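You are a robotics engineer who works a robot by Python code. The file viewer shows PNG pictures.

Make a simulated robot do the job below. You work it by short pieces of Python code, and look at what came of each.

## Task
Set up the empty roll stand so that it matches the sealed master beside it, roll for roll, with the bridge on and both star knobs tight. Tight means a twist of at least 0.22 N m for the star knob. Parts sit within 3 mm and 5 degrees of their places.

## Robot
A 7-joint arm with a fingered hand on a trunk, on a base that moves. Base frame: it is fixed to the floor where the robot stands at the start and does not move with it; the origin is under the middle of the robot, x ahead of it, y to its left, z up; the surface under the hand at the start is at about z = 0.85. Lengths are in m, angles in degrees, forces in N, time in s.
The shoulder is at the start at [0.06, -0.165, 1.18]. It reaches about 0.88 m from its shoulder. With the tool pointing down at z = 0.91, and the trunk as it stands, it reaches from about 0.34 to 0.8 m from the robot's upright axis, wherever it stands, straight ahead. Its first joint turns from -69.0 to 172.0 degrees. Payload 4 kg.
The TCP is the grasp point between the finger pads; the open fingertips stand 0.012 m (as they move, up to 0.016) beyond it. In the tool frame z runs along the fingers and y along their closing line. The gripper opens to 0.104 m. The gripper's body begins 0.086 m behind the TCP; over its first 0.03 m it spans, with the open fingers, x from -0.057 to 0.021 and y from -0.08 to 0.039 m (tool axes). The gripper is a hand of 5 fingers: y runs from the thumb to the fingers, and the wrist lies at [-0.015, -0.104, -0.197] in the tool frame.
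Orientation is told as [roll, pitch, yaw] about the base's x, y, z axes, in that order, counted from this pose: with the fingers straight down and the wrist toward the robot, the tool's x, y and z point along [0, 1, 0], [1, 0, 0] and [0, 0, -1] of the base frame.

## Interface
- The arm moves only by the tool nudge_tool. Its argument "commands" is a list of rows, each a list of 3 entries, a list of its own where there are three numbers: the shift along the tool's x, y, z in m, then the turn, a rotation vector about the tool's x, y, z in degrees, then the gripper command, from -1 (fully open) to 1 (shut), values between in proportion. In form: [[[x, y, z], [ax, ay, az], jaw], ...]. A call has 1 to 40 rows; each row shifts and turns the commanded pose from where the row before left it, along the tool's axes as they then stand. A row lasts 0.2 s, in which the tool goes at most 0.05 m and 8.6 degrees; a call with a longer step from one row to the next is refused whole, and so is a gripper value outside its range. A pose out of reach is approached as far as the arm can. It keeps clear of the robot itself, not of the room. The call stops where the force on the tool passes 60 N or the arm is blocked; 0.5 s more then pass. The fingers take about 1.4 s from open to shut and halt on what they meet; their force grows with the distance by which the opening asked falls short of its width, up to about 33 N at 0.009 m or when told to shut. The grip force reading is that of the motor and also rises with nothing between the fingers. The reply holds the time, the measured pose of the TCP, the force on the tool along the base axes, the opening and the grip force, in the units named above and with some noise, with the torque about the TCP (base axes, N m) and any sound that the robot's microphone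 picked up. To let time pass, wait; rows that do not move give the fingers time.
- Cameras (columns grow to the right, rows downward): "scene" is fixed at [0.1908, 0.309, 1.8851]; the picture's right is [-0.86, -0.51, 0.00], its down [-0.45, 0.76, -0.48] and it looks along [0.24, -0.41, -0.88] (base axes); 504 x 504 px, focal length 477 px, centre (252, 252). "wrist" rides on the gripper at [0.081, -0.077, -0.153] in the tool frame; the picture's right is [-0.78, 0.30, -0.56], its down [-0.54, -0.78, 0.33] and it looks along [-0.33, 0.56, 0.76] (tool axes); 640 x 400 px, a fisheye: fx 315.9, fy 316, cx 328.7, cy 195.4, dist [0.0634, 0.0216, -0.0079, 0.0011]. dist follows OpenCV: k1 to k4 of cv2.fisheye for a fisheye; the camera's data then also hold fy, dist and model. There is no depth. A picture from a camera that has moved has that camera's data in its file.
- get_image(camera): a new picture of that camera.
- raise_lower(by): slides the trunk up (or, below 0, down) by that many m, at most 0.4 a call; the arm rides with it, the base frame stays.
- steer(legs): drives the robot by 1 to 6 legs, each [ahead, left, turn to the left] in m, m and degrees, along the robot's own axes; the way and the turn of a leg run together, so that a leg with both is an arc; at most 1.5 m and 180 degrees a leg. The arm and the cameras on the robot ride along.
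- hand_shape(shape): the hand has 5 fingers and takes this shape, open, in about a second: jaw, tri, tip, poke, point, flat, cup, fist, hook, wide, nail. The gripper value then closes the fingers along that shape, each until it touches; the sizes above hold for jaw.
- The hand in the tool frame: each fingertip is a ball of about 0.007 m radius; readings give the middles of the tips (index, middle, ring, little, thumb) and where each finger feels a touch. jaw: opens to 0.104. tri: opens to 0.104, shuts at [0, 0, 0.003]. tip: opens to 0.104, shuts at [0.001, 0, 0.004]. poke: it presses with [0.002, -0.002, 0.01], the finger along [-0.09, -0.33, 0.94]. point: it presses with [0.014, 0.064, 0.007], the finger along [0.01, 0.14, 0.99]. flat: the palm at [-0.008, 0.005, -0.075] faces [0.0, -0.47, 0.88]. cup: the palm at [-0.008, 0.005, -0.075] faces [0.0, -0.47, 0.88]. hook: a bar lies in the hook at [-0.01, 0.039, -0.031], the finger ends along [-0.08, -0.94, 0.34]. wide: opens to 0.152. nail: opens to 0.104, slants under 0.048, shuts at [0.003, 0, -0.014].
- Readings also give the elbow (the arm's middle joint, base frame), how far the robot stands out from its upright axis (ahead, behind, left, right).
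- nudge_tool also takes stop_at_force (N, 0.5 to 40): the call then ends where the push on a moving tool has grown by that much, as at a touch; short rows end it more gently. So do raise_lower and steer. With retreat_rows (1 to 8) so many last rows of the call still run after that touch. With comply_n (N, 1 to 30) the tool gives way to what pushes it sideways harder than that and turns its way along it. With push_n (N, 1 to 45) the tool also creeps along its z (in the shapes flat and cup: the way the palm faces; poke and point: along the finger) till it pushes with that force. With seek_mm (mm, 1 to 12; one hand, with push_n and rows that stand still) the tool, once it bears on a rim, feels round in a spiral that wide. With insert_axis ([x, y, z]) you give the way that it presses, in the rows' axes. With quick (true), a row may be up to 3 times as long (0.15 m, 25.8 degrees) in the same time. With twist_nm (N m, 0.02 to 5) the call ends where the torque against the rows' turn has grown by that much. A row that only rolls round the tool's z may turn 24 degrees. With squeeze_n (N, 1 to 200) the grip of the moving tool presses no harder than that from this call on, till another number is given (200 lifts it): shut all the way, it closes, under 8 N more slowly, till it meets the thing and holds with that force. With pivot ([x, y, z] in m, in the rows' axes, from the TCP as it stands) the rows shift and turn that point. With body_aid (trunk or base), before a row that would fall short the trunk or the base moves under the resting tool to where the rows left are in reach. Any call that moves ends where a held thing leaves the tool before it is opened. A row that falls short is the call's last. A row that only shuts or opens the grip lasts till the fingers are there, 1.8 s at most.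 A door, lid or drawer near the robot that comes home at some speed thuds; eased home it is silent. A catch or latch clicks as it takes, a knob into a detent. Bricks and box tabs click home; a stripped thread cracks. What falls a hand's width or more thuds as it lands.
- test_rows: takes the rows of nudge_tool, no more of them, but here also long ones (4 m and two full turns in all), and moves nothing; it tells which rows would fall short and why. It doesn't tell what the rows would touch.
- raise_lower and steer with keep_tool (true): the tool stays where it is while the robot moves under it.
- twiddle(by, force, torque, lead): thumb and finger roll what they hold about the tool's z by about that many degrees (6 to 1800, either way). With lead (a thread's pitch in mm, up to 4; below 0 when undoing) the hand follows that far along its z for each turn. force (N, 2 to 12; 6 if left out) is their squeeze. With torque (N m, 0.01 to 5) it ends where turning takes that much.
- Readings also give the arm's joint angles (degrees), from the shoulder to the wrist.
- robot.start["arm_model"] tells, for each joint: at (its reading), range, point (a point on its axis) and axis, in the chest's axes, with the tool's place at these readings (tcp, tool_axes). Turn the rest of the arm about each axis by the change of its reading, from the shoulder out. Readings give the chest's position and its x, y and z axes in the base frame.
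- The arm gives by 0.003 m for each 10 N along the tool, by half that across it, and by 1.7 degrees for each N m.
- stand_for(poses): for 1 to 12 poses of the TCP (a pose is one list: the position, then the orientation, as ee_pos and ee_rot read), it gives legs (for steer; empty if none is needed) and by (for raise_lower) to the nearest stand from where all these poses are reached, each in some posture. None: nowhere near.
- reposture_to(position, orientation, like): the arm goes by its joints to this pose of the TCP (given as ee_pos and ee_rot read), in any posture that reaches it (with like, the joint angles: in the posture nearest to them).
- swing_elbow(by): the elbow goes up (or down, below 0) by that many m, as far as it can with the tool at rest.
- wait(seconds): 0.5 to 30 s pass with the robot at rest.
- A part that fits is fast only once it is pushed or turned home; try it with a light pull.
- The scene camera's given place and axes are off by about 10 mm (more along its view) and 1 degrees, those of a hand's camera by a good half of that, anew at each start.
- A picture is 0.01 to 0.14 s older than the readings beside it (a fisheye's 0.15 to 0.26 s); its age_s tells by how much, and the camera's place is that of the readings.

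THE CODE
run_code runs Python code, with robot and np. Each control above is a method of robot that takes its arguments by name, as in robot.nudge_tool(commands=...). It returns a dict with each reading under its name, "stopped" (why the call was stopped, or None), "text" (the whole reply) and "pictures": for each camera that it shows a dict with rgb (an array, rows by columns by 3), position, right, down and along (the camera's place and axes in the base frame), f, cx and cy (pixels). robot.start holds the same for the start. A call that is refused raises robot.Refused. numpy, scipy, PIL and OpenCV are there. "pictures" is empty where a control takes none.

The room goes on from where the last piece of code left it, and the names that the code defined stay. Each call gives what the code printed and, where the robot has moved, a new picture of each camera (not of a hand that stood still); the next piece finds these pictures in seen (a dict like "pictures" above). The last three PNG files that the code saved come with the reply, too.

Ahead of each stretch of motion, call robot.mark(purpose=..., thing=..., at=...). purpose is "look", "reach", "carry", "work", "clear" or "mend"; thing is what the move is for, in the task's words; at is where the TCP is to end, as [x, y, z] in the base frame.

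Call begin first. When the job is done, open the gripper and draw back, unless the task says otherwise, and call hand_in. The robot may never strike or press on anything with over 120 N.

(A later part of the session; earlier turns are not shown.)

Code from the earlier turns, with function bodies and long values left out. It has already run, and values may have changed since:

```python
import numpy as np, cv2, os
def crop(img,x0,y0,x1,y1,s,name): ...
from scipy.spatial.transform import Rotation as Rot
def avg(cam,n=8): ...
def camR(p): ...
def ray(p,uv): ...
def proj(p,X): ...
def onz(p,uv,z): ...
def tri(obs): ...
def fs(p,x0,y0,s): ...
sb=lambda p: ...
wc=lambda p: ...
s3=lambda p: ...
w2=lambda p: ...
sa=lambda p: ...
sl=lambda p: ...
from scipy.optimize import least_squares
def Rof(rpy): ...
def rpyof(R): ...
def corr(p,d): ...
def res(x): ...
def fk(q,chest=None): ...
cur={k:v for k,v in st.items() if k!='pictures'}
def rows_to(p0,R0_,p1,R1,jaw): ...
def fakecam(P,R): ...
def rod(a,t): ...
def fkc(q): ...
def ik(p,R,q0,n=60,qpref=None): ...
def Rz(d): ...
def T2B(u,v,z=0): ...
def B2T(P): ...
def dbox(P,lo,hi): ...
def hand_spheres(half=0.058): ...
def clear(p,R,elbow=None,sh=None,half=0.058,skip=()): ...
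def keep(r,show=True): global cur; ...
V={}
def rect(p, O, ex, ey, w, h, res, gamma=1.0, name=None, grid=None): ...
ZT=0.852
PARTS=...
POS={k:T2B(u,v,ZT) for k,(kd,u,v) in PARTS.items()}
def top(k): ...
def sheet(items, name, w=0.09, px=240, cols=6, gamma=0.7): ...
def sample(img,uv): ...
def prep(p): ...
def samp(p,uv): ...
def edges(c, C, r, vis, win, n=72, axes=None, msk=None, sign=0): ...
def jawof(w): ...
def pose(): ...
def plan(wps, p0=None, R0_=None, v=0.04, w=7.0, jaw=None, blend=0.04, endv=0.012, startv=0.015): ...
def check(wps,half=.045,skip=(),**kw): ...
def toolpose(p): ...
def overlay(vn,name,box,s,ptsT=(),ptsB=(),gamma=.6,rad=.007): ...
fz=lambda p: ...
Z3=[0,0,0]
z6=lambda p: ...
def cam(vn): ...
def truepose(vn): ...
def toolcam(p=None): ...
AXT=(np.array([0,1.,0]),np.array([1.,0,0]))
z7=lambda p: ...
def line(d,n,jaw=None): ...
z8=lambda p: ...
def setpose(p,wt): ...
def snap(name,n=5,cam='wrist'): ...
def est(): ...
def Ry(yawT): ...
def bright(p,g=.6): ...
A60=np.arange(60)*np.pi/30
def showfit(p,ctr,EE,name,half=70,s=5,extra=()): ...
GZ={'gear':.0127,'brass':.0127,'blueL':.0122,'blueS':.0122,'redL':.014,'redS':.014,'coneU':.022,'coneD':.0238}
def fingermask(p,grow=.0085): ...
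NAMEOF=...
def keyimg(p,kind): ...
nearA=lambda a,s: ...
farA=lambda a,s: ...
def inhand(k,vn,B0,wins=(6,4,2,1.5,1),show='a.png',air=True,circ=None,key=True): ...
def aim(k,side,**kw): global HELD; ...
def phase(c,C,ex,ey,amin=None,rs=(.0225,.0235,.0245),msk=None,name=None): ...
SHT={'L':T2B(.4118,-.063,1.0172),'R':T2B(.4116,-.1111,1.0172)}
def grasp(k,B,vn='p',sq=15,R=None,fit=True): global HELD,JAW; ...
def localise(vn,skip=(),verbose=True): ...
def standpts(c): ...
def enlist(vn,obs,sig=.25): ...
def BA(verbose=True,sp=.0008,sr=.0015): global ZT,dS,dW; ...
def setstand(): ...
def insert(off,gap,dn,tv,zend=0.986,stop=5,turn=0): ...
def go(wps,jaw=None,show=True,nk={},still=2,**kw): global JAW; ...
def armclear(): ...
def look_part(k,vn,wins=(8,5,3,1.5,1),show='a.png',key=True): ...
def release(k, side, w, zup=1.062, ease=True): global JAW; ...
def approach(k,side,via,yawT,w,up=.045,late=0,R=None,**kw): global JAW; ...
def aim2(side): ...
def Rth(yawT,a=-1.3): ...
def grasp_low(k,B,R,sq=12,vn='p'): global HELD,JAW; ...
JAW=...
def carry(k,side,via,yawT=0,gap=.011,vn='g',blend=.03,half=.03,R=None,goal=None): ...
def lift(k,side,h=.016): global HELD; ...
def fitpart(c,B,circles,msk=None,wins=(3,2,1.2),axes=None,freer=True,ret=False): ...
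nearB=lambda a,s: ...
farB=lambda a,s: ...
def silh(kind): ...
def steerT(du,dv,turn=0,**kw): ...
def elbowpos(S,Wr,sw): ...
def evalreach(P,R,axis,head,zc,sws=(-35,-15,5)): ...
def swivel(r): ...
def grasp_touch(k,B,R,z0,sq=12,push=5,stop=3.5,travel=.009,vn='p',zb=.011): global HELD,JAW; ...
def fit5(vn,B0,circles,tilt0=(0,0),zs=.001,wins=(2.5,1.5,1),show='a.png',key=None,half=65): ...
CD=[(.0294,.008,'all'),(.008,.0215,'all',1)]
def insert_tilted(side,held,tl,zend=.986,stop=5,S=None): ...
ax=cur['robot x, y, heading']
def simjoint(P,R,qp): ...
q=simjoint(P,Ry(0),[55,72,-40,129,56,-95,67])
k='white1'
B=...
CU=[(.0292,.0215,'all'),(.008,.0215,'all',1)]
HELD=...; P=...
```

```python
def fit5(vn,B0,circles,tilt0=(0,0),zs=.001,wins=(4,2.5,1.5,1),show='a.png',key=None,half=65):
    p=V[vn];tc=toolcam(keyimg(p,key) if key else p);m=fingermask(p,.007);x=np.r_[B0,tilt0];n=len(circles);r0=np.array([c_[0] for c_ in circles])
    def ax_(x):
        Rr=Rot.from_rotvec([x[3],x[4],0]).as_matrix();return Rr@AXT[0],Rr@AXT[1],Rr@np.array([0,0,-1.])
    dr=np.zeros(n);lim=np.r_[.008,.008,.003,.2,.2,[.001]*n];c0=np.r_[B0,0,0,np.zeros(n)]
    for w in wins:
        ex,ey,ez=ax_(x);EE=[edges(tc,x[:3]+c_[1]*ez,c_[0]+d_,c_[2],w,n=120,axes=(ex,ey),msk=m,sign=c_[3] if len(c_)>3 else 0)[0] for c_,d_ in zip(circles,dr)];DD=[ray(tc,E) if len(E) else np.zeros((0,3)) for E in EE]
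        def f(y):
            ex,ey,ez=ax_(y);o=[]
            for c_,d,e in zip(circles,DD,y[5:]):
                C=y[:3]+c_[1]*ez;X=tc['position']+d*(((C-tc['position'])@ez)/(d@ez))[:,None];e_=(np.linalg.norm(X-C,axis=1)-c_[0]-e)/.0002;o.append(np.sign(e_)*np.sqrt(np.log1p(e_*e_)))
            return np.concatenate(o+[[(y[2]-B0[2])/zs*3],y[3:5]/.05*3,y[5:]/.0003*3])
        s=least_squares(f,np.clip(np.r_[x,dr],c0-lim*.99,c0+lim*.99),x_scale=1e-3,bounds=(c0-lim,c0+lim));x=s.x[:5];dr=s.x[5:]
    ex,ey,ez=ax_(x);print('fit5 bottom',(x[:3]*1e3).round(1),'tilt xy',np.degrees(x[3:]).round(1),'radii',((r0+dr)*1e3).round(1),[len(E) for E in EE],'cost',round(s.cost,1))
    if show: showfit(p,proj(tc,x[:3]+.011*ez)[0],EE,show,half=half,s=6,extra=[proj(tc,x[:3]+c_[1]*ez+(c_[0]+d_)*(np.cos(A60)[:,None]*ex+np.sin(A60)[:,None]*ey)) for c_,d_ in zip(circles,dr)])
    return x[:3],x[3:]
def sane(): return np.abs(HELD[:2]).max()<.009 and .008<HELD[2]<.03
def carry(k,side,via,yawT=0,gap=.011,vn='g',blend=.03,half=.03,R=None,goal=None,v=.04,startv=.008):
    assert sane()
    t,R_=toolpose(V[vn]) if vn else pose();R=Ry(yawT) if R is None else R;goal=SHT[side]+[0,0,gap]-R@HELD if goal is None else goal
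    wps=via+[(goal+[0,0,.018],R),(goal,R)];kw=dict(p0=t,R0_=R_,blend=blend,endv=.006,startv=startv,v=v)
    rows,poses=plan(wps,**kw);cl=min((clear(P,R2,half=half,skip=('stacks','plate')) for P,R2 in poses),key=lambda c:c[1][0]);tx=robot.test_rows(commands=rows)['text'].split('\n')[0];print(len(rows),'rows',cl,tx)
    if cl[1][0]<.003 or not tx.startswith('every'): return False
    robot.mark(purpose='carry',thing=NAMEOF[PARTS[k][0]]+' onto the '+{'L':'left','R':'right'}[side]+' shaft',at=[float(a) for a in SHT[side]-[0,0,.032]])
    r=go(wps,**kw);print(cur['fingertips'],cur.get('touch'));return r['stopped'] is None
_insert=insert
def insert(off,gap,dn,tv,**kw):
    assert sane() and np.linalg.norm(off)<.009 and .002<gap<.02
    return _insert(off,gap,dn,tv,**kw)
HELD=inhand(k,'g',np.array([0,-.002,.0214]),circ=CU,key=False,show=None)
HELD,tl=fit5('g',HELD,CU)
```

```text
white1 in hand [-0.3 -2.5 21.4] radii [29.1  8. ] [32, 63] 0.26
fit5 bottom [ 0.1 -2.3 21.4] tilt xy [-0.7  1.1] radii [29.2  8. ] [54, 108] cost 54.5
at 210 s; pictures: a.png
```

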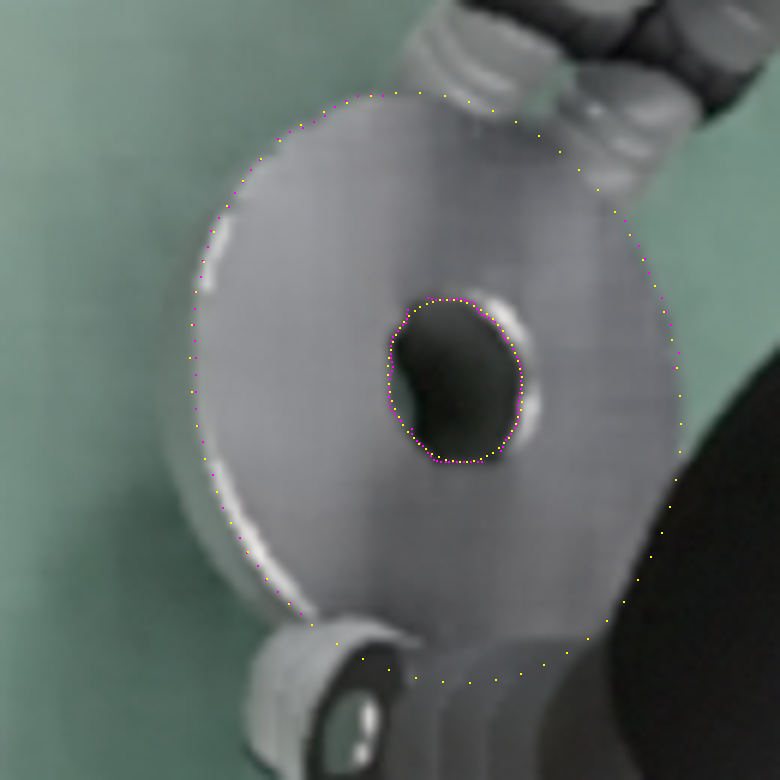

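```python
t,R_=toolpose(V['g']);via=[(T2B(.72,.365,1.0),Ry(-30)),(T2B(.45,.39,1.09),Ry(-12)),(T2B(.42,.05,1.095),Ry(-3))]
if carry(k,'L',via,yawT=-3,blend=.08,half=.04):
    print(swivel(cur));snap('h');localise('h');HELD=inhand(k,'h',np.array([0,-.0024,.0214]),circ=CU,key=False);fit5('h',HELD,CU,show=None);A=aim2('L')
```

```text
25 rows ('stand', (0.023, 'hand')) every row is in reach
t 216.2 stop None pos [0.3668, -0.2006, 1.053] rot [-0.1, -0.3, -23.1] F [-0.2, -0.2, -2.6] M [-0.03, 0.01, 0.02] w 0.0436 g 19.5 
   q [70.6, 122.5, -81.0, 84.6, 112.0, -47.6, -19.1] elbowT [0.007 0.048 1.283] base [0.1124, 0.5027, 0.7] chest [0.1134, 0.4984, 1.2263]
[[0.0102, 0.0276, 0.0038], [-0.0081, 0.029, 0.004], [-0.0251, -0.0032, -0.0661], [-0.0369, -0.0061, -0.0713], [0.0002, -0.0346, 0.003]] [[0.0077, 0.0246, 0.0048], [-0.0081, 0.0262, 0.0032], None, None, [-0.0003, -0.0292, 0.0031]]
(np.float64(0.52), -80, 3, 13)
localise {'m_e_postLtop': [-0.0, -0.1], 'm_e_scrBL': [0.0, 0.1], 'm_e_scrFL': [-0.0, 0.2], 'e_scrFR': [-0.0, -0.1]} shift [-1.2  0.1 -1.1]
white1 in hand [-1.7 -3.5 21.4] radii [28.2  7.9] [29, 57] 0.22
fit5 bottom [-1.  -3.3 21.7] tilt xy [-0.2  2.9] radii [29.  8.] [45, 96] cost 50.7
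gap 11.6 offset [1.9 2.3 0. ] tilt [ -0.11  -0.2  -22.99]
at 216 s; pictures: scene, wrist, a.png
```

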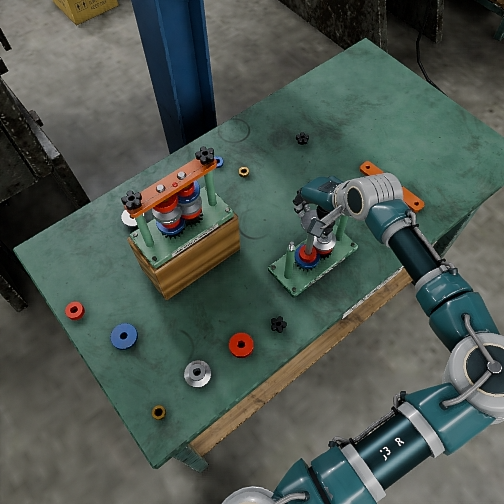

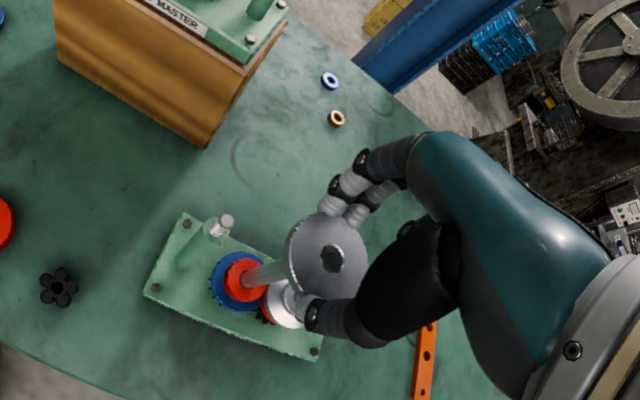

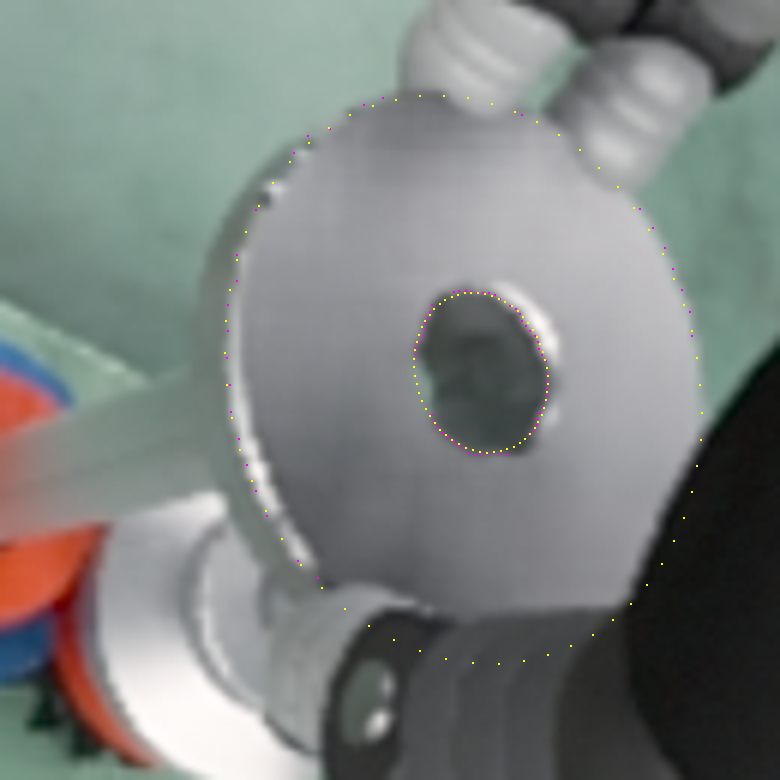

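```python
HELD=np.array([-.001,-.0033,.0215])
if insert_tilted('L',HELD,np.radians([0,2.0]),zend=.987):
    up=release('white1','L',.07,zup=1.07)
    k='steel1';B,good=approach(k,'L',[up,(T2B(.375,.22,1.05),Ry(20))],25,.052,late=3,blend=.03)
    if B is not None: B,good=look_part(k,'p',key=False,show='c.png',wins=(5,3,1.5,1));print(good,swivel(cur))
```

```text
move [ 2.7  0.9 -7.5] turn [-1.7  0.9  0. ]
t 219.5 stop None pos [0.3685, -0.1979, 0.9889] rot [-2.1, 0.1, -22.9] F [-2.1, 1.1, -2.1] M [-0.01, 0.02, -0.02] w 0.0434 g 19.6 
   q [71.6, 120.4, -91.2, 85.9, 110.2, -37.4, -19.0] elbowT [0.016 0.046 1.276] base [0.1124, 0.5027, 0.7] chest [0.1131, 0.4986, 1.2263]
[[0.0095, 0.028, 0.0034], [-0.0081, 0.029, 0.004], [-0.0251, -0.0032, -0.0661], [-0.0369, -0.0061, -0.0713], [0.0016, -0.0333, 0.0034]] [[0.0083, 0.0238, 0.0042], [-0.0084, 0.0253, 0.0035], None, None, [0.0002, -0.0302, 0.0031]]
released 0.0705 [-0.2, -0.1, -0.6] None []
16 rows ('stand', (0.023, 'hand')) every row is in reach
t 225.6 stop None pos [0.4396, 0.1552, 0.9169] rot [-0.3, -0.2, 5.0] F [-0.4, 0.5, 0.3] M [0.02, -0.02, -0.03] w 0.052 g 0.0 
   q [64.2, 111.5, -97.0, 136.6, 43.1, -31.0, 45.8] elbowT [0.075 0.042 1.271] base [0.1124, 0.5027, 0.7] chest [0.1138, 0.4998, 1.2256]
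arm ('block', (0.111, 'hand'))
steel1 moved by [ 2.7 -2.2  0. ] radii [29.4 29.4] 52 0.22
steel1 moved by [ 1.9 -2.3  0. ] radii [29.5  8.1] 118 0.2
True (np.float64(0.29), -52, -23, 24)
at 226 s; pictures: scene, wrist, c.png
```

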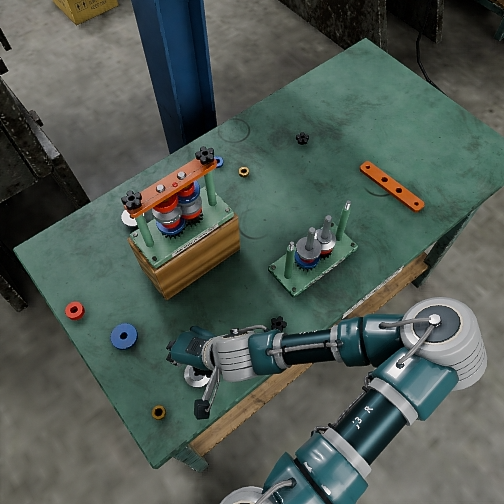

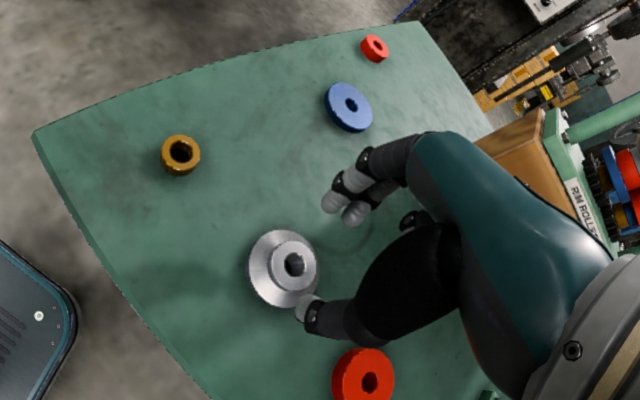

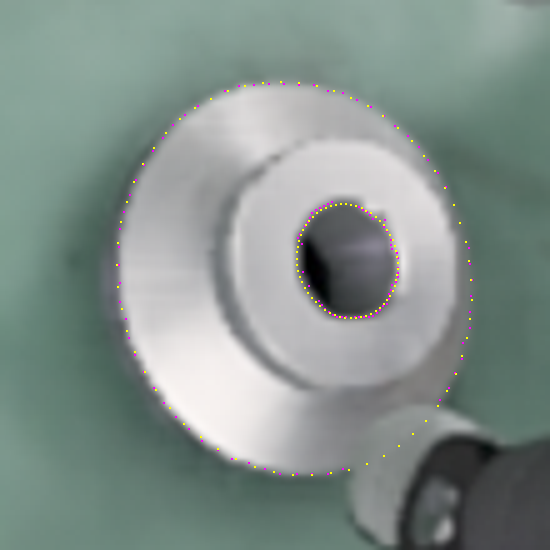

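```python
def grasp_hub(k,B,R,zg=.0232,sq=18,circ=None):
    global JAW,HELD
    t,R_=toolpose(V['p']);G=np.array([B[0],B[1],ZT+zg+.002])+R@np.array([0,.001,0])
    go([(G,R)],p0=t,R0_=R_,v=.022,endv=.005);snap('q');t,R_=toolpose(V['q']);z=(t[2]+cur['ee_pos'][2])/2-ZT
    Bq=inhand(k,'q',np.array([0,-.001,z]),circ=circ,key=False,show=None);fit5('q',Bq,circ,zs=.003,show=None)
    d=np.array([Bq[0],Bq[1]+.001,z-zg]);print('last shift',(d*1e3).round(1));assert np.linalg.norm(d)<.007
    keep(robot.nudge_tool(commands=line(d,1)+[[Z3,Z3,JAW]]+[[Z3,Z3,1.0]]*4,squeeze_n=sq));JAW=1.;print(cur['fingertips'],cur.get('touch'))
    snap('g');HELD=inhand(k,'g',np.array([0,-.001,zg]),circ=circ,key=False,show=None)
    tch=cur.get('touch') or [None]*5
    return all(tch[i] is not None for i in(0,1,4)) and cur['grasp_force']>.85*sq
if grasp_hub(k,B,Ry(25),circ=CD):
    print(lift(k,'L'));HELD,tl=fit5('g',HELD,CD)
```

```text
t 226.8 stop None pos [0.4399, 0.1555, 0.8751] rot [0.5, -0.1, 4.9] F [0.8, 0.5, -0.5] M [0.0, 0.03, -0.03] w 0.052 g 0.0 
   q [66.3, 106.9, -106.2, 132.4, 31.3, -28.0, 54.4] elbowT [0.094 0.044 1.254] base [0.1124, 0.5027, 0.7] chest [0.1139, 0.4998, 1.2256]
steel1 in hand [ 0.2 -1.2 25.7] radii [29.5  8.1] [54, 46] 0.22
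fit5 bottom [ 0.2 -1.3 25.6] tilt xy [ 0.2 -0.6] radii [29.4  8. ] [91, 78] cost 62.9
last shift [ 0.2 -0.2  2.5]
t 229.3 stop None pos [0.4418, 0.1551, 0.8735] rot [0.2, -0.4, 4.9] F [2.4, 0.1, 4.9] M [-0.03, -0.18, 0.02] w 0.0289 g 0.0 
   q [66.8, 106.6, -106.9, 132.2, 29.9, -27.8, 55.5] elbowT [0.093 0.044 1.253] base [0.1124, 0.5027, 0.7] chest [0.1141, 0.5002, 1.2257]
[[0.0087, 0.0182, 0.0042], [-0.0081, 0.0176, 0.0061], [-0.0246, -0.0071, -0.055], [-0.0362, -0.0081, -0.0613], [0.0002, -0.0316, 0.0038]] [None, [-0.0034, 0.0163, 0.0124], None, None, [-0.001, -0.0252, 0.0028]]
steel1 in hand [-0.  -7.4 23.2] radii [29.3  8.2] [45, 55] 0.27
at 229 s; pictures: scene, wrist
```

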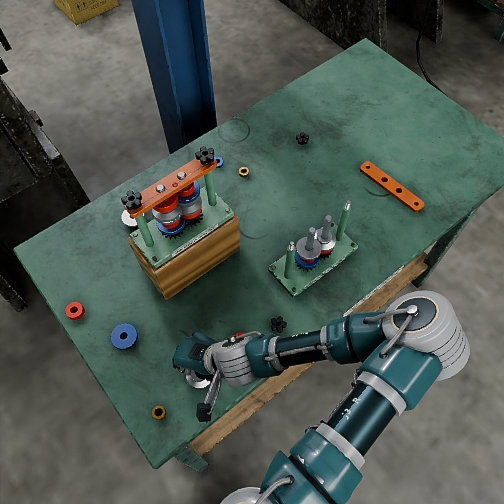

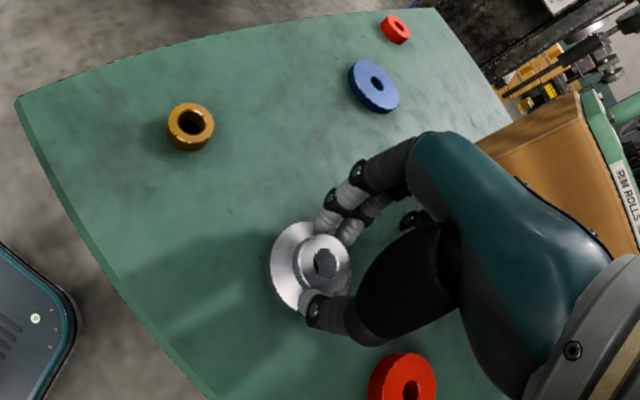

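```python
r=keep(robot.nudge_tool(commands=line([0,0,-.0015],1)+[[Z3,Z3,1.0]]*4,squeeze_n=18));print(r['fingertips'],r.get('touch'))
snap('g');HELD=inhand(k,'g',np.array([0,-.006,cur['ee_pos'][2]-ZT]),circ=CD,key=False)
```

```text
t 230.8 stop None pos [0.441, 0.1535, 0.8752] rot [0.0, -0.2, 4.9] F [0.0, -1.2, 3.9] M [-0.02, -0.13, -0.05] w 0.0236 g 17.2 
   q [66.5, 106.9, -106.4, 132.4, 30.4, -28.1, 54.9] elbowT [0.093 0.045 1.255] base [0.1123, 0.5027, 0.7] chest [0.1135, 0.5, 1.2256]
[[0.0082, 0.0108, 0.003], [-0.0068, 0.0113, 0.0047], [-0.0251, -0.0076, -0.0612], [-0.0361, -0.0078, -0.0671], [0.0012, -0.0315, 0.0031]] [[0.0069, 0.0075, 0.0044], [-0.0056, 0.0091, 0.0079], None, None, [-0.0002, -0.0269, 0.0034]]
steel1 in hand [ 1.1 -9.6 25.6] radii [29.3  8.3] [43, 44] 0.25
at 231 s; pictures: scene, wrist, a.png
```

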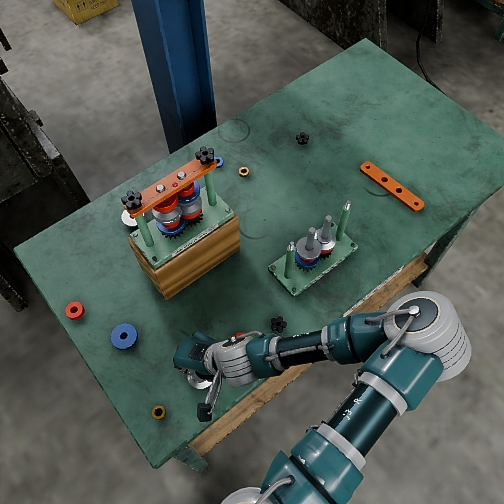

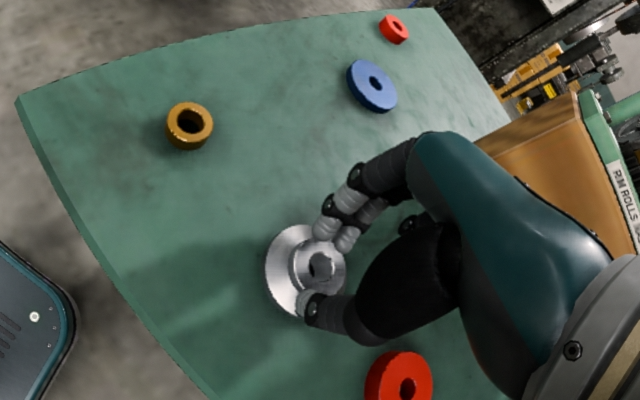

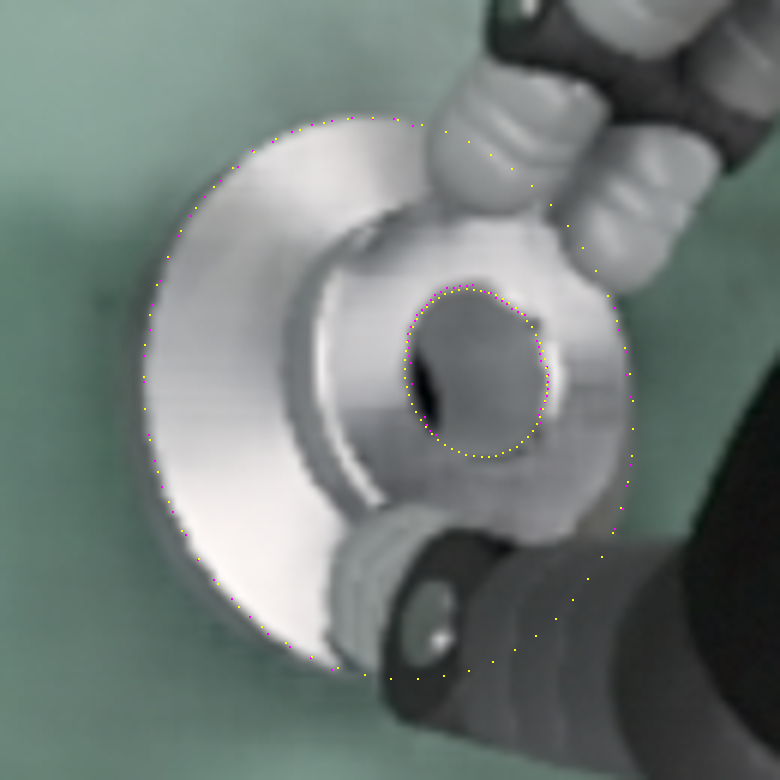

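```python
robot.mark(purpose='mend',thing='grip on the steel cone roll',at=[float(a) for a in POS[k]+[0,0,.0228]])
JAW=jawof(.045);rows=[[Z3,Z3,JAW]]+line([HELD[0]-.0002,HELD[1]+.001,.001],2)+[[Z3,Z3,JAW]]*2
keep(robot.nudge_tool(commands=rows));print(cur['fingertips'],cur.get('touch'))
snap('q');t,R_=toolpose(V['q']);z=(t[2]+cur['ee_pos'][2])/2-ZT
Bq=inhand(k,'q',np.array([0,-.001,z]),circ=CD,key=False,show=None);d=np.array([Bq[0],Bq[1]+.0008,z-.0226]);print((d*1e3).round(1));assert np.linalg.norm(d)<.006
rows=line(d,1)+[[Z3,Z3,JAW]]+[[Z3,Z3,jawof(w)] for w in(.041,.037)]
keep(robot.nudge_tool(commands=rows));print(cur['fingertips'],cur.get('touch'))
JAW=1.;keep(robot.nudge_tool(commands=[[Z3,Z3,1.]]*4,squeeze_n=18));print(cur['fingertips'],cur.get('touch'))
snap('g');HELD=inhand(k,'g',np.array([0,-.001,cur['ee_pos'][2]-ZT]),circ=CD,key=False)
```

```text
t 232.8 stop None pos [0.4312, 0.1558, 0.8719] rot [0.1, 0.1, 4.9] F [-0.3, -0.1, -0.6] M [0.02, 0.01, 0.01] w 0.0443 g 0.1 
   q [66.4, 107.9, -107.6, 133.2, 28.9, -27.8, 55.6] elbowT [0.087 0.046 1.255] base [0.1124, 0.5027, 0.7] chest [0.1139, 0.4998, 1.2256]
[[0.0089, 0.0292, 0.0044], [-0.0086, 0.0294, 0.0039], [-0.0251, -0.0071, -0.0561], [-0.0358, -0.0091, -0.062], [-0.0004, -0.0309, 0.0028]] None
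steel1 in hand [ 0.3 -2.2 22.5] radii [29.1  8.6] [56, 54] 0.32
[ 0.3 -1.4 -0.1]
t 234.2 stop None pos [0.4311, 0.156, 0.8726] rot [0.1, 0.1, 4.9] F [-0.2, 0.1, 0.0] M [-0.03, 0.0, -0.03] w 0.0357 g 0.1 
   q [66.4, 108.1, -107.8, 133.4, 28.6, -27.7, 55.7] elbowT [0.085 0.042 1.256] base [0.1124, 0.5027, 0.7] chest [0.1138, 0.4998, 1.2256]
[[0.0084, 0.0244, 0.004], [-0.0086, 0.0253, 0.0028], [-0.0251, -0.0071, -0.0561], [-0.0363, -0.008, -0.063], [-0.0003, -0.0239, 0.0029]] [None, [-0.0055, 0.0206, 0.0087], None, None, [-0.0009, -0.016, 0.0026]]
t 235.9 stop None pos [0.4309, 0.1553, 0.8741] rot [0.1, -0.2, 5.0] F [0.2, -0.1, 2.3] M [-0.01, -0.11, -0.02] w 0.0271 g 18.4 
   q [66.5, 108.2, -107.8, 133.5, 28.5, -27.6, 55.8] elbowT [0.088 0.042 1.254] base [0.1124, 0.5027, 0.7] chest [0.1138, 0.5001, 1.2256]
[[0.0079, 0.0171, 0.0048], [-0.0074, 0.0176, 0.003], [-0.0253, -0.0066, -0.0598], [-0.0365, -0.0075, -0.0662], [0.0003, -0.0256, 0.0039]] [[0.0074, 0.0119, 0.0035], [-0.0055, 0.0141, 0.0067], None, None, [-0.0014, -0.0206, 0.0032]]
steel1 in hand [-1.6 -4.2 24.5] radii [29.5  8.1] [46, 48] 0.23
at 236 s; pictures: scene, wrist, a.png
```

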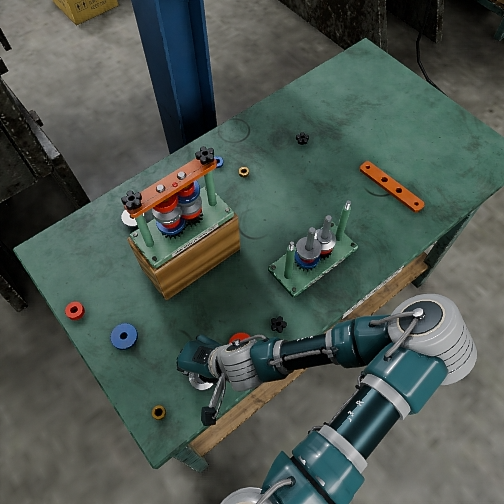

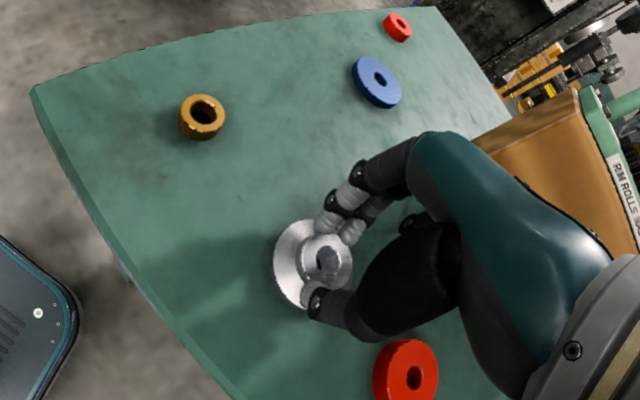

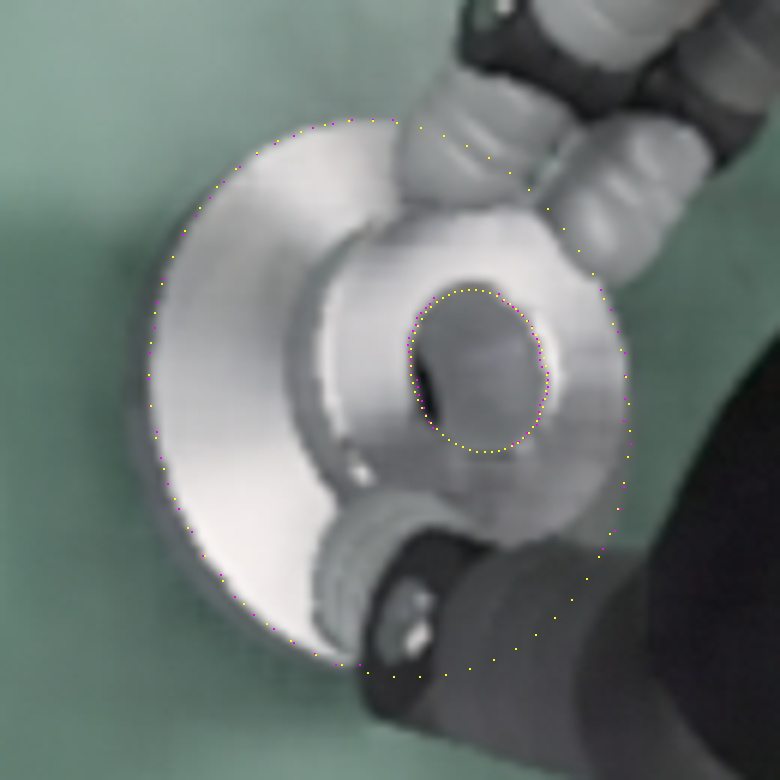

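```python
print(lift(k,'L'));HELD,tl=fit5('g',np.array([-.001,-.004,.0238]),CD,zs=.0015)
```

```text
t 237.2 stop stopped in row 4: the held thing left the tool; the commanded pose is now the measured one pos [0.4306, 0.155, 0.8861] rot [0.2, 0.0, 5.0] F [0.8, 0.1, 1.0] M [0.01, -0.02, 0.02] w 0.002 g 0.0 
   q [67.5, 109.6, -106.5, 134.4, 33.5, -28.5, 51.3] elbowT [0.08  0.042 1.26 ] base [0.1124, 0.5027, 0.7] chest [0.1126, 0.4995, 1.228]
[[0.0083, 0.0068, 0.0036], [-0.0094, 0.0058, 0.0054], [-0.0251, -0.0071, -0.0564], [-0.0355, -0.0092, -0.0618], [-0.001, -0.012, 0.0029]] None
False
fit5 bottom [-0.2 -4.2 23.7] tilt xy [ 0.2 -0.2] radii [29.4  8.1] [11, 7] cost 7.1
at 237 s; pictures: scene, wrist, a.png
```

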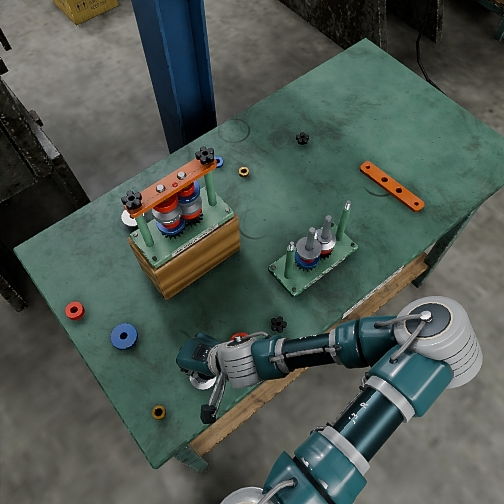

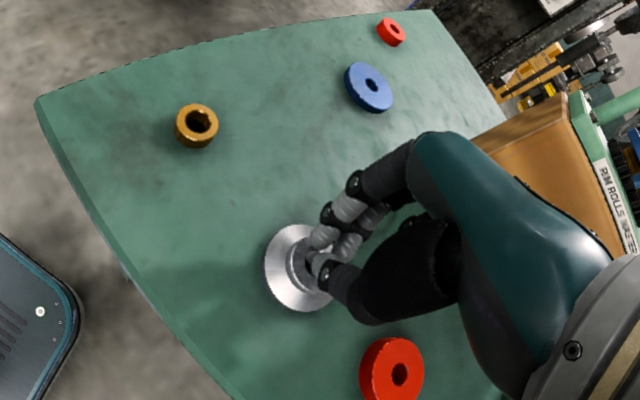

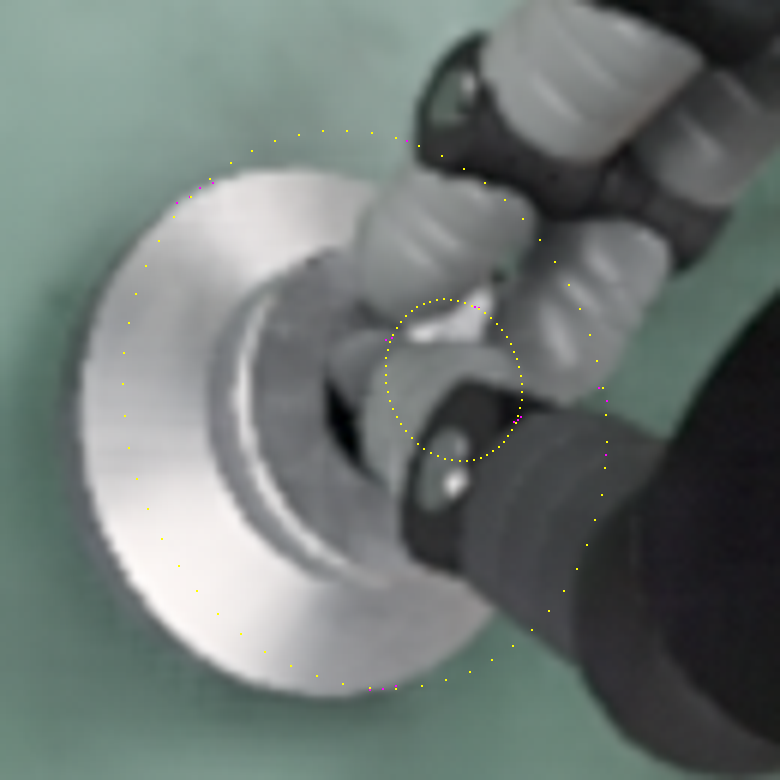

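```python
robot.mark(purpose='mend',thing='grip on the steel cone roll',at=[float(a) for a in POS[k]+[0,0,.022]])
JAW=jawof(.05);keep(robot.nudge_tool(commands=[[[0,0,-.008],Z3,1.0],[[0,0,-.012],Z3,JAW]]),False)
r=keep(robot.hand_shape(shape='tip'));print(r['fingertips']);JAW=-1.
snap('p');POS[k]=np.array([.4295,.1555,ZT]);B,good=look_part(k,'p',key=False,show='c.png',wins=(8,5,3,1.5,1));print(B,good)
```

```text
t 239.1 stop None pos [0.4302, 0.1551, 0.907] rot [0.2, 0.0, 4.9] F [-0.7, 0.2, 0.5] M [-0.02, -0.03, 0.0] w 0.0929 g 0.0 
   q [65.2, 111.8, -101.0, 136.3, 39.6, -29.4, 47.3] elbowT [0.067 0.043 1.269] base [0.1124, 0.5027, 0.7] chest [0.1124, 0.4996, 1.228]
[[0.0001, 0.0575, 0.0034], [-0.0085, -0.0035, -0.044], [-0.0251, -0.0065, -0.0552], [-0.0355, -0.0092, -0.0618], [-0.0002, -0.0589, 0.0015]]
steel1 moved by [-2.2 -3.2  0. ] radii [29.4  8.2] 119 0.2
[0.4264 0.1533 0.8496] True
at 240 s; pictures: scene, wrist, c.png
```

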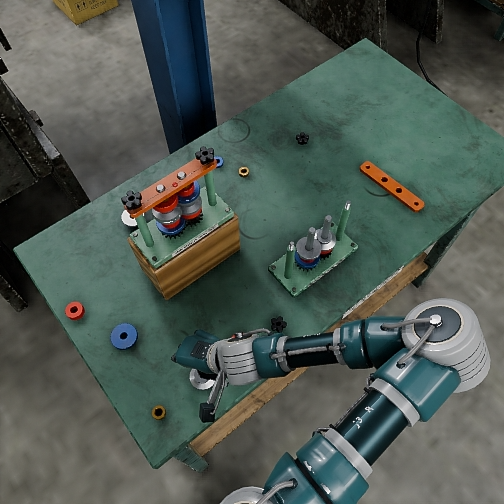

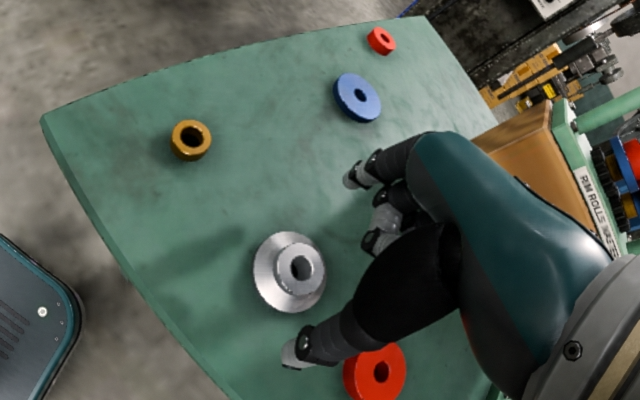

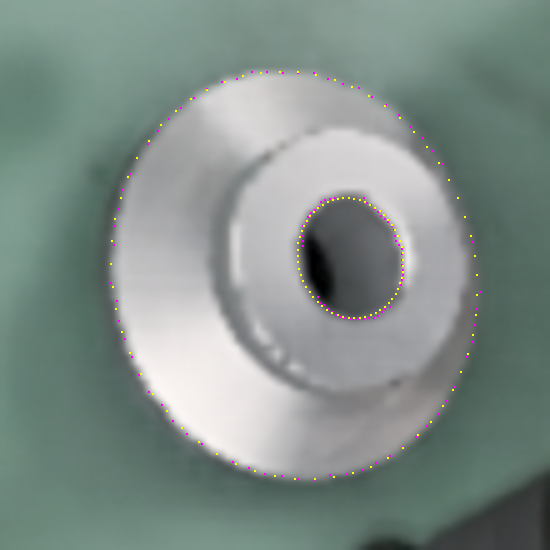

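```python
t,R_=toolpose(V['p']);R=Ry(25);G=np.array([B[0],B[1],ZT+.027])+R@np.array([0,.001,0])
JAW=jawof(.042);keep(robot.nudge_tool(commands=[[Z3,Z3,JAW]]),False)
go([(G,R)],p0=t,R0_=R_,v=.015,endv=.005);print(cur['fingertips'])
snap('q');t,R_=toolpose(V['q']);z=(t[2]+cur['ee_pos'][2])/2-ZT
Bq=inhand(k,'q',np.array([0,-.001,z]),circ=CD,key=False,show=None);ft=np.array(cur['fingertips']);mid=(ft[0]+ft[4])/2
d=np.array([Bq[0]-mid[0],Bq[1]-mid[1],0]);print((d*1e3).round(1));assert np.linalg.norm(d)<.005
JAW=jawof(.0375)
r=keep(robot.nudge_tool(commands=line(d,1)+line([0,0,.008],10),stop_at_force=2.5));print(r['fingertips'],r.get('touch'))
if r['stopped']:
    JAW=1.;keep(robot.nudge_tool(commands=[[Z3,Z3,1.]]*4,squeeze_n=16));print(cur['fingertips'],cur.get('touch'))
    snap('g');HELD=inhand(k,'g',np.array([0,-.001,cur['ee_pos'][2]-ZT]),circ=CD,key=False)
```

```text
t 244.6 stop None pos [0.4283, 0.1529, 0.8768] rot [0.2, 0.0, 4.9] F [-1.0, -0.2, -0.4] M [0.0, 0.02, -0.02] w 0.0418 g 0.0 
   q [67.8, 109.0, -108.8, 133.4, 30.0, -27.3, 53.7] elbowT [0.081 0.042 1.256] base [0.1124, 0.5027, 0.7] chest [0.1125, 0.4996, 1.228]
[[-0.0003, 0.0282, 0.0042], [-0.009, -0.0041, -0.0472], [-0.0241, -0.0069, -0.0554], [-0.0357, -0.0079, -0.0612], [0.0, -0.0295, 0.0033]]
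steel1 in hand [ 0.1 -1.3 27.2] radii [29.5  8. ] [52, 35] 0.19
[ 0.2 -0.6  0. ]
t 247.6 stop stopped in row 11: the force on the tool changed by as much as was asked; the commanded pose now lies on the row's line, as far along as the tool got pos [0.4279, 0.1549, 0.8702] rot [0.2, 0.0, 4.9] F [-0.1, 1.2, -0.1] M [0.03, 0.0, -0.01] w 0.0393 g 0.1 
   q [68.6, 108.3, -110.7, 132.8, 27.7, -27.1, 55.5] elbowT [0.085 0.04  1.253] base [0.1124, 0.5027, 0.7] chest [0.1125, 0.4997, 1.228]
[[-0.0003, 0.0251, 0.0027], [-0.009, -0.0041, -0.0472], [-0.0241, -0.0069, -0.0554], [-0.0357, -0.0074, -0.0622], [0.0005, -0.0273, 0.003]] [[0.0009, 0.0248, 0.0107], None, None, None, None]
t 248.9 stop None pos [0.4287, 0.1544, 0.8714] rot [0.2, -0.3, 5.0] F [3.3, -0.2, 4.7] M [0.03, -0.15, -0.02] w 0.0243 g 0.0 
   q [68.7, 108.4, -110.5, 132.9, 27.6, -26.9, 55.5] elbowT [0.084 0.041 1.255] base [0.1124, 0.5027, 0.7] chest [0.1137, 0.5001, 1.2298]
[[-0.0005, 0.0197, 0.005], [-0.009, -0.0041, -0.0472], [-0.0241, -0.0069, -0.0554], [-0.0357, -0.0074, -0.0622], [-0.0001, -0.028, 0.0031]] [[0.002, 0.0207, 0.0131], None, None, None, [-0.0014, -0.0219, 0.0037]]
steel1 in hand [-0.6 -4.  21.8] radii [29.3  8. ] [45, 40] 0.23
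at 249 s; pictures: scene, wrist, a.png
```

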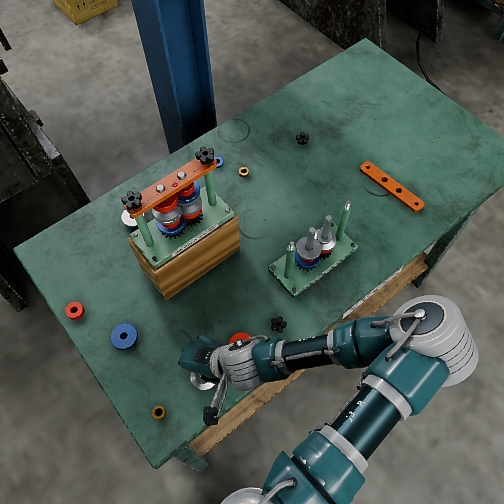

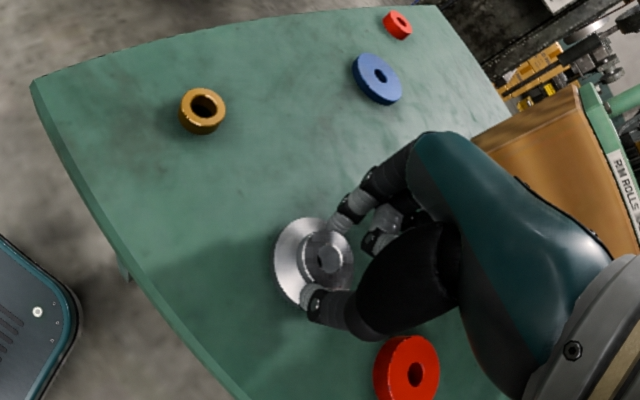

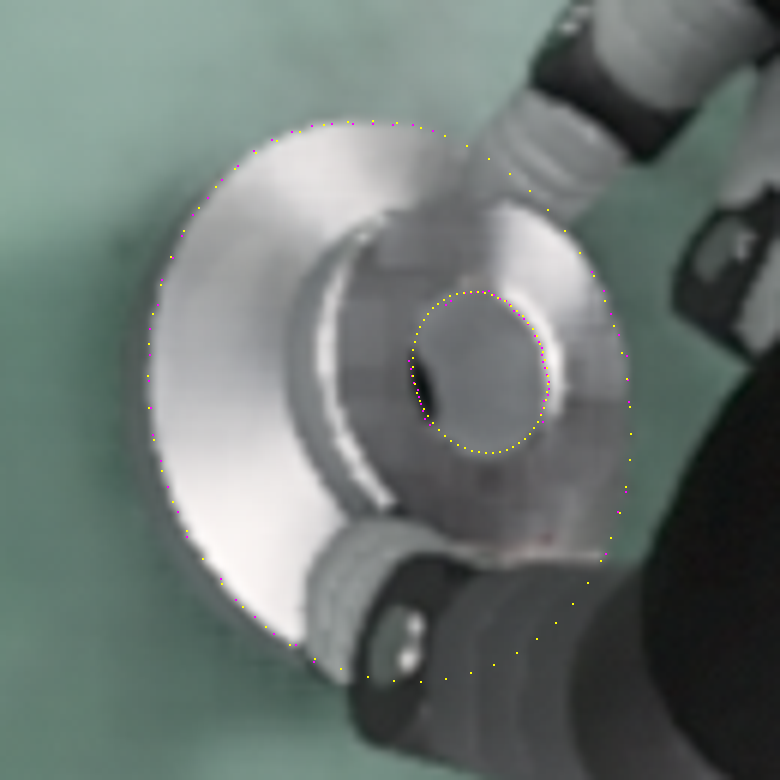

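```python
r=keep(robot.nudge_tool(commands=[[Z3,Z3,1.]]*5,squeeze_n=16));print(cur['fingertips'],cur.get('touch'),r.get('mean force'))
snap('g');HELD=inhand(k,'g',np.array([0,-.004,cur['ee_pos'][2]-ZT]),circ=CD,key=False)
```

```text
t 250.4 stop None pos [0.4279, 0.1552, 0.8733] rot [0.2, -0.3, 5.3] F [-0.1, 0.8, 6.3] M [0.02, -0.19, 0.05] w 0.0199 g 15.8 
   q [68.7, 108.5, -110.6, 133.1, 27.5, -26.8, 55.4] elbowT [0.083 0.041 1.254] base [0.1123, 0.5028, 0.7] chest [0.1141, 0.5025, 1.2298]
[[-0.0001, 0.0151, 0.0051], [-0.0093, -0.0031, -0.0569], [-0.0254, -0.0065, -0.0635], [-0.0368, -0.0072, -0.0693], [0.0012, -0.0288, 0.0024]] [[0.0021, 0.0145, 0.0105], None, None, None, [0.0007, -0.0243, 0.0033]] [1.3, -0.15, 6.89]
steel1 in hand [-0.2 -7.9 23.7] radii [29.3  8.2] [47, 36] 0.24
at 250 s; pictures: scene, wrist, a.png
```

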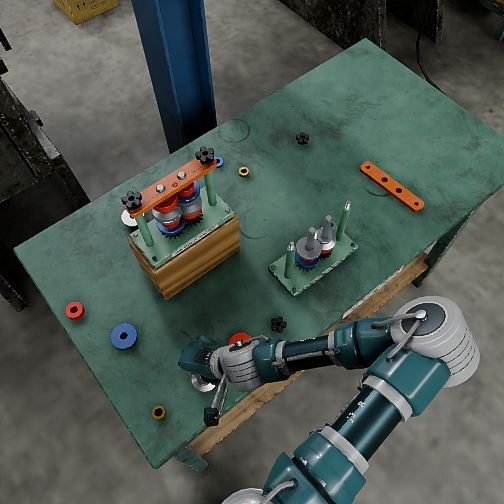

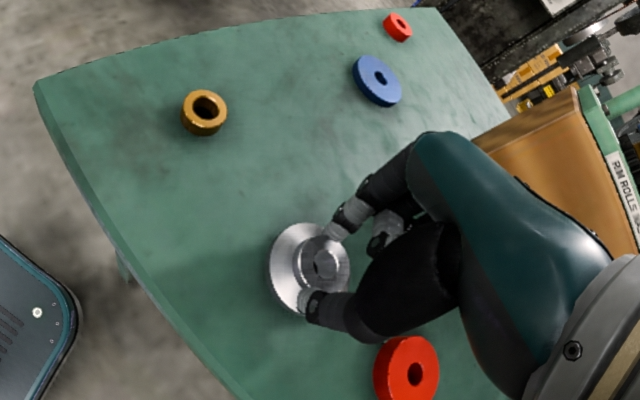

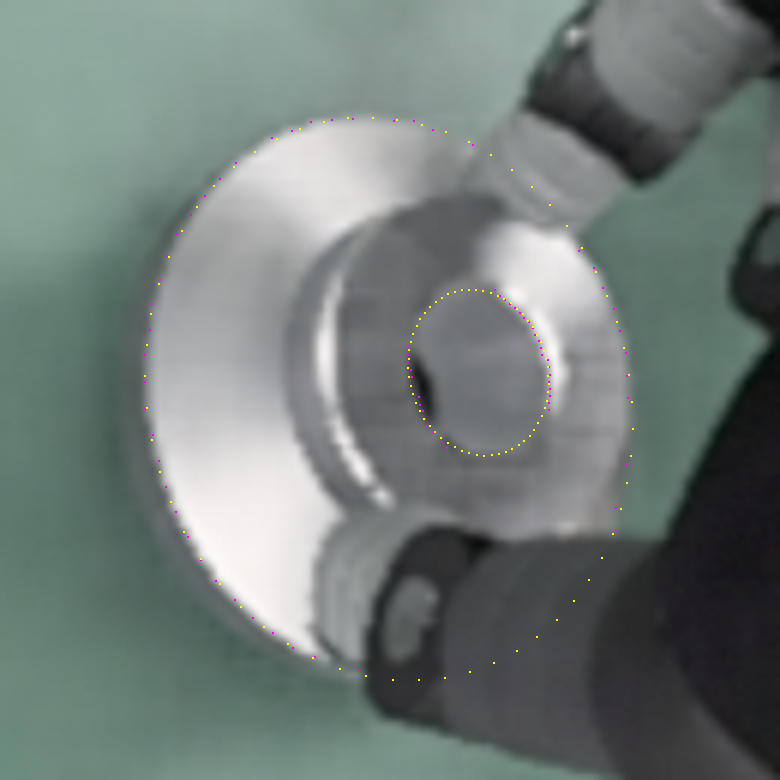

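```python
t,R_=toolpose(V['g']);ctr=t+R_@HELD;print(ctr)
JAW=jawof(.043);keep(robot.nudge_tool(commands=[[Z3,Z3,JAW]]*2),False)
RT=Rth(25,-4.5);G=np.array([ctr[0],ctr[1],ZT+.0228])+RT@np.array([0,.0005,0])
go([(G,RT)],v=.005,w=2.,startv=.005,endv=.004);print(cur['fingertips'],cur.get('touch'))
snap('q');t,R_=toolpose(V['q']);POS[k]=ctr*[1,1,0]+[0,0,ZT];Bq,good=look_part(k,'q',key=False,show=None,wins=(5,3,1.5,1))
ft=np.array(cur['fingertips']);mid=t+R_@((ft[0]+ft[4])/2);d=(Bq-mid)*[1,1,0];d[2]=ZT+.0228-(t[2]+cur['ee_pos'][2])/2;print((d*1e3).round(1));assert np.linalg.norm(d)<.005
keep(robot.nudge_tool(commands=line(R_.T@d,1)+[[Z3,Z3,JAW]]+[[Z3,Z3,jawof(w)] for w in(.039,.035)]));print(cur['fingertips'],cur.get('touch'))
JAW=1.;r=keep(robot.nudge_tool(commands=[[Z3,Z3,1.]]*7,squeeze_n=12));print(cur['fingertips'],cur.get('touch'),r.get('mean force'))
snap('g');t,R_=toolpose(V['g']);print([round(((t+R_@np.array(f))[2]-ZT)*1e3,1) for f in(cur['fingertips'][0],cur['fingertips'][4])])
POS[k]=Bq;Bq,good=look_part(k,'g',key=False,show='a.png',wins=(5,3,1.5,1));HELD=R_.T@(Bq-t);print(HELD)
```

```text
[0.4204 0.1551 0.8495]
t 254.2 stop None pos [0.4199, 0.1541, 0.8691] rot [0.0, -4.4, 4.9] F [-0.3, 0.0, 0.1] M [-0.03, -0.01, -0.01] w 0.0429 g 0.0 
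   q [74.7, 111.6, -119.3, 133.8, 15.3, -24.0, 62.5] elbowT [0.06  0.043 1.249] base [0.1124, 0.5027, 0.7] chest [0.1138, 0.5004, 1.2283]
[[-0.0002, 0.0289, 0.0042], [-0.0078, -0.0039, -0.0479], [-0.0254, -0.0076, -0.0562], [-0.0362, -0.0084, -0.0618], [0.0002, -0.0293, 0.0028]] None
steel1 moved by [1.8 2.1 0. ] radii [29.1  8.9] 83 0.16
[2.3 2.3 3.3]
t 255.7 stop None pos [0.4229, 0.1569, 0.8734] rot [0.0, -4.4, 4.9] F [0.8, -0.3, 0.1] M [0.03, 0.0, -0.01] w 0.0338 g 3.6 
   q [74.1, 111.4, -118.1, 134.3, 16.4, -24.7, 62.1] elbowT [0.064 0.041 1.25 ] base [0.1124, 0.5027, 0.7] chest [0.1139, 0.5005, 1.2283]
[[0.0004, 0.023, 0.0033], [-0.0087, -0.0042, -0.0508], [-0.0247, -0.0069, -0.0594], [-0.0351, -0.0081, -0.065], [0.0007, -0.0233, 0.0029]] [[0.0013, 0.0191, 0.0045], None, None, None, [0.0003, -0.0174, 0.0023]]
t 257.3 stop None pos [0.4227, 0.1567, 0.8736] rot [0.0, -4.4, 4.8] F [-1.1, -0.3, 1.2] M [-0.02, -0.02, 0.0] w 0.0307 g 11.7 
   q [74.1, 111.4, -118.1, 134.3, 16.4, -24.7, 62.1] elbowT [0.063 0.043 1.248] base [0.1124, 0.5027, 0.7] chest [0.1138, 0.5005, 1.2283]
[[0.0002, 0.0231, 0.004], [-0.0091, -0.0024, -0.0574], [-0.0254, -0.0047, -0.0653], [-0.037, -0.0055, -0.0698], [-0.0005, -0.0224, 0.0032]] [[0.001, 0.0186, 0.0035], None, None, None, [-0.0007, -0.0173, 0.0029]] [0.2, 0.03, 0.75]
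[np.float64(21.6), np.float64(19.0)]
steel1 moved by [-0.   0.6  0. ] radii [29.2  8.2] 93 0.19
[-0.0002 -0.0019  0.0238]
at 257 s; pictures: scene, wrist, a.png
```

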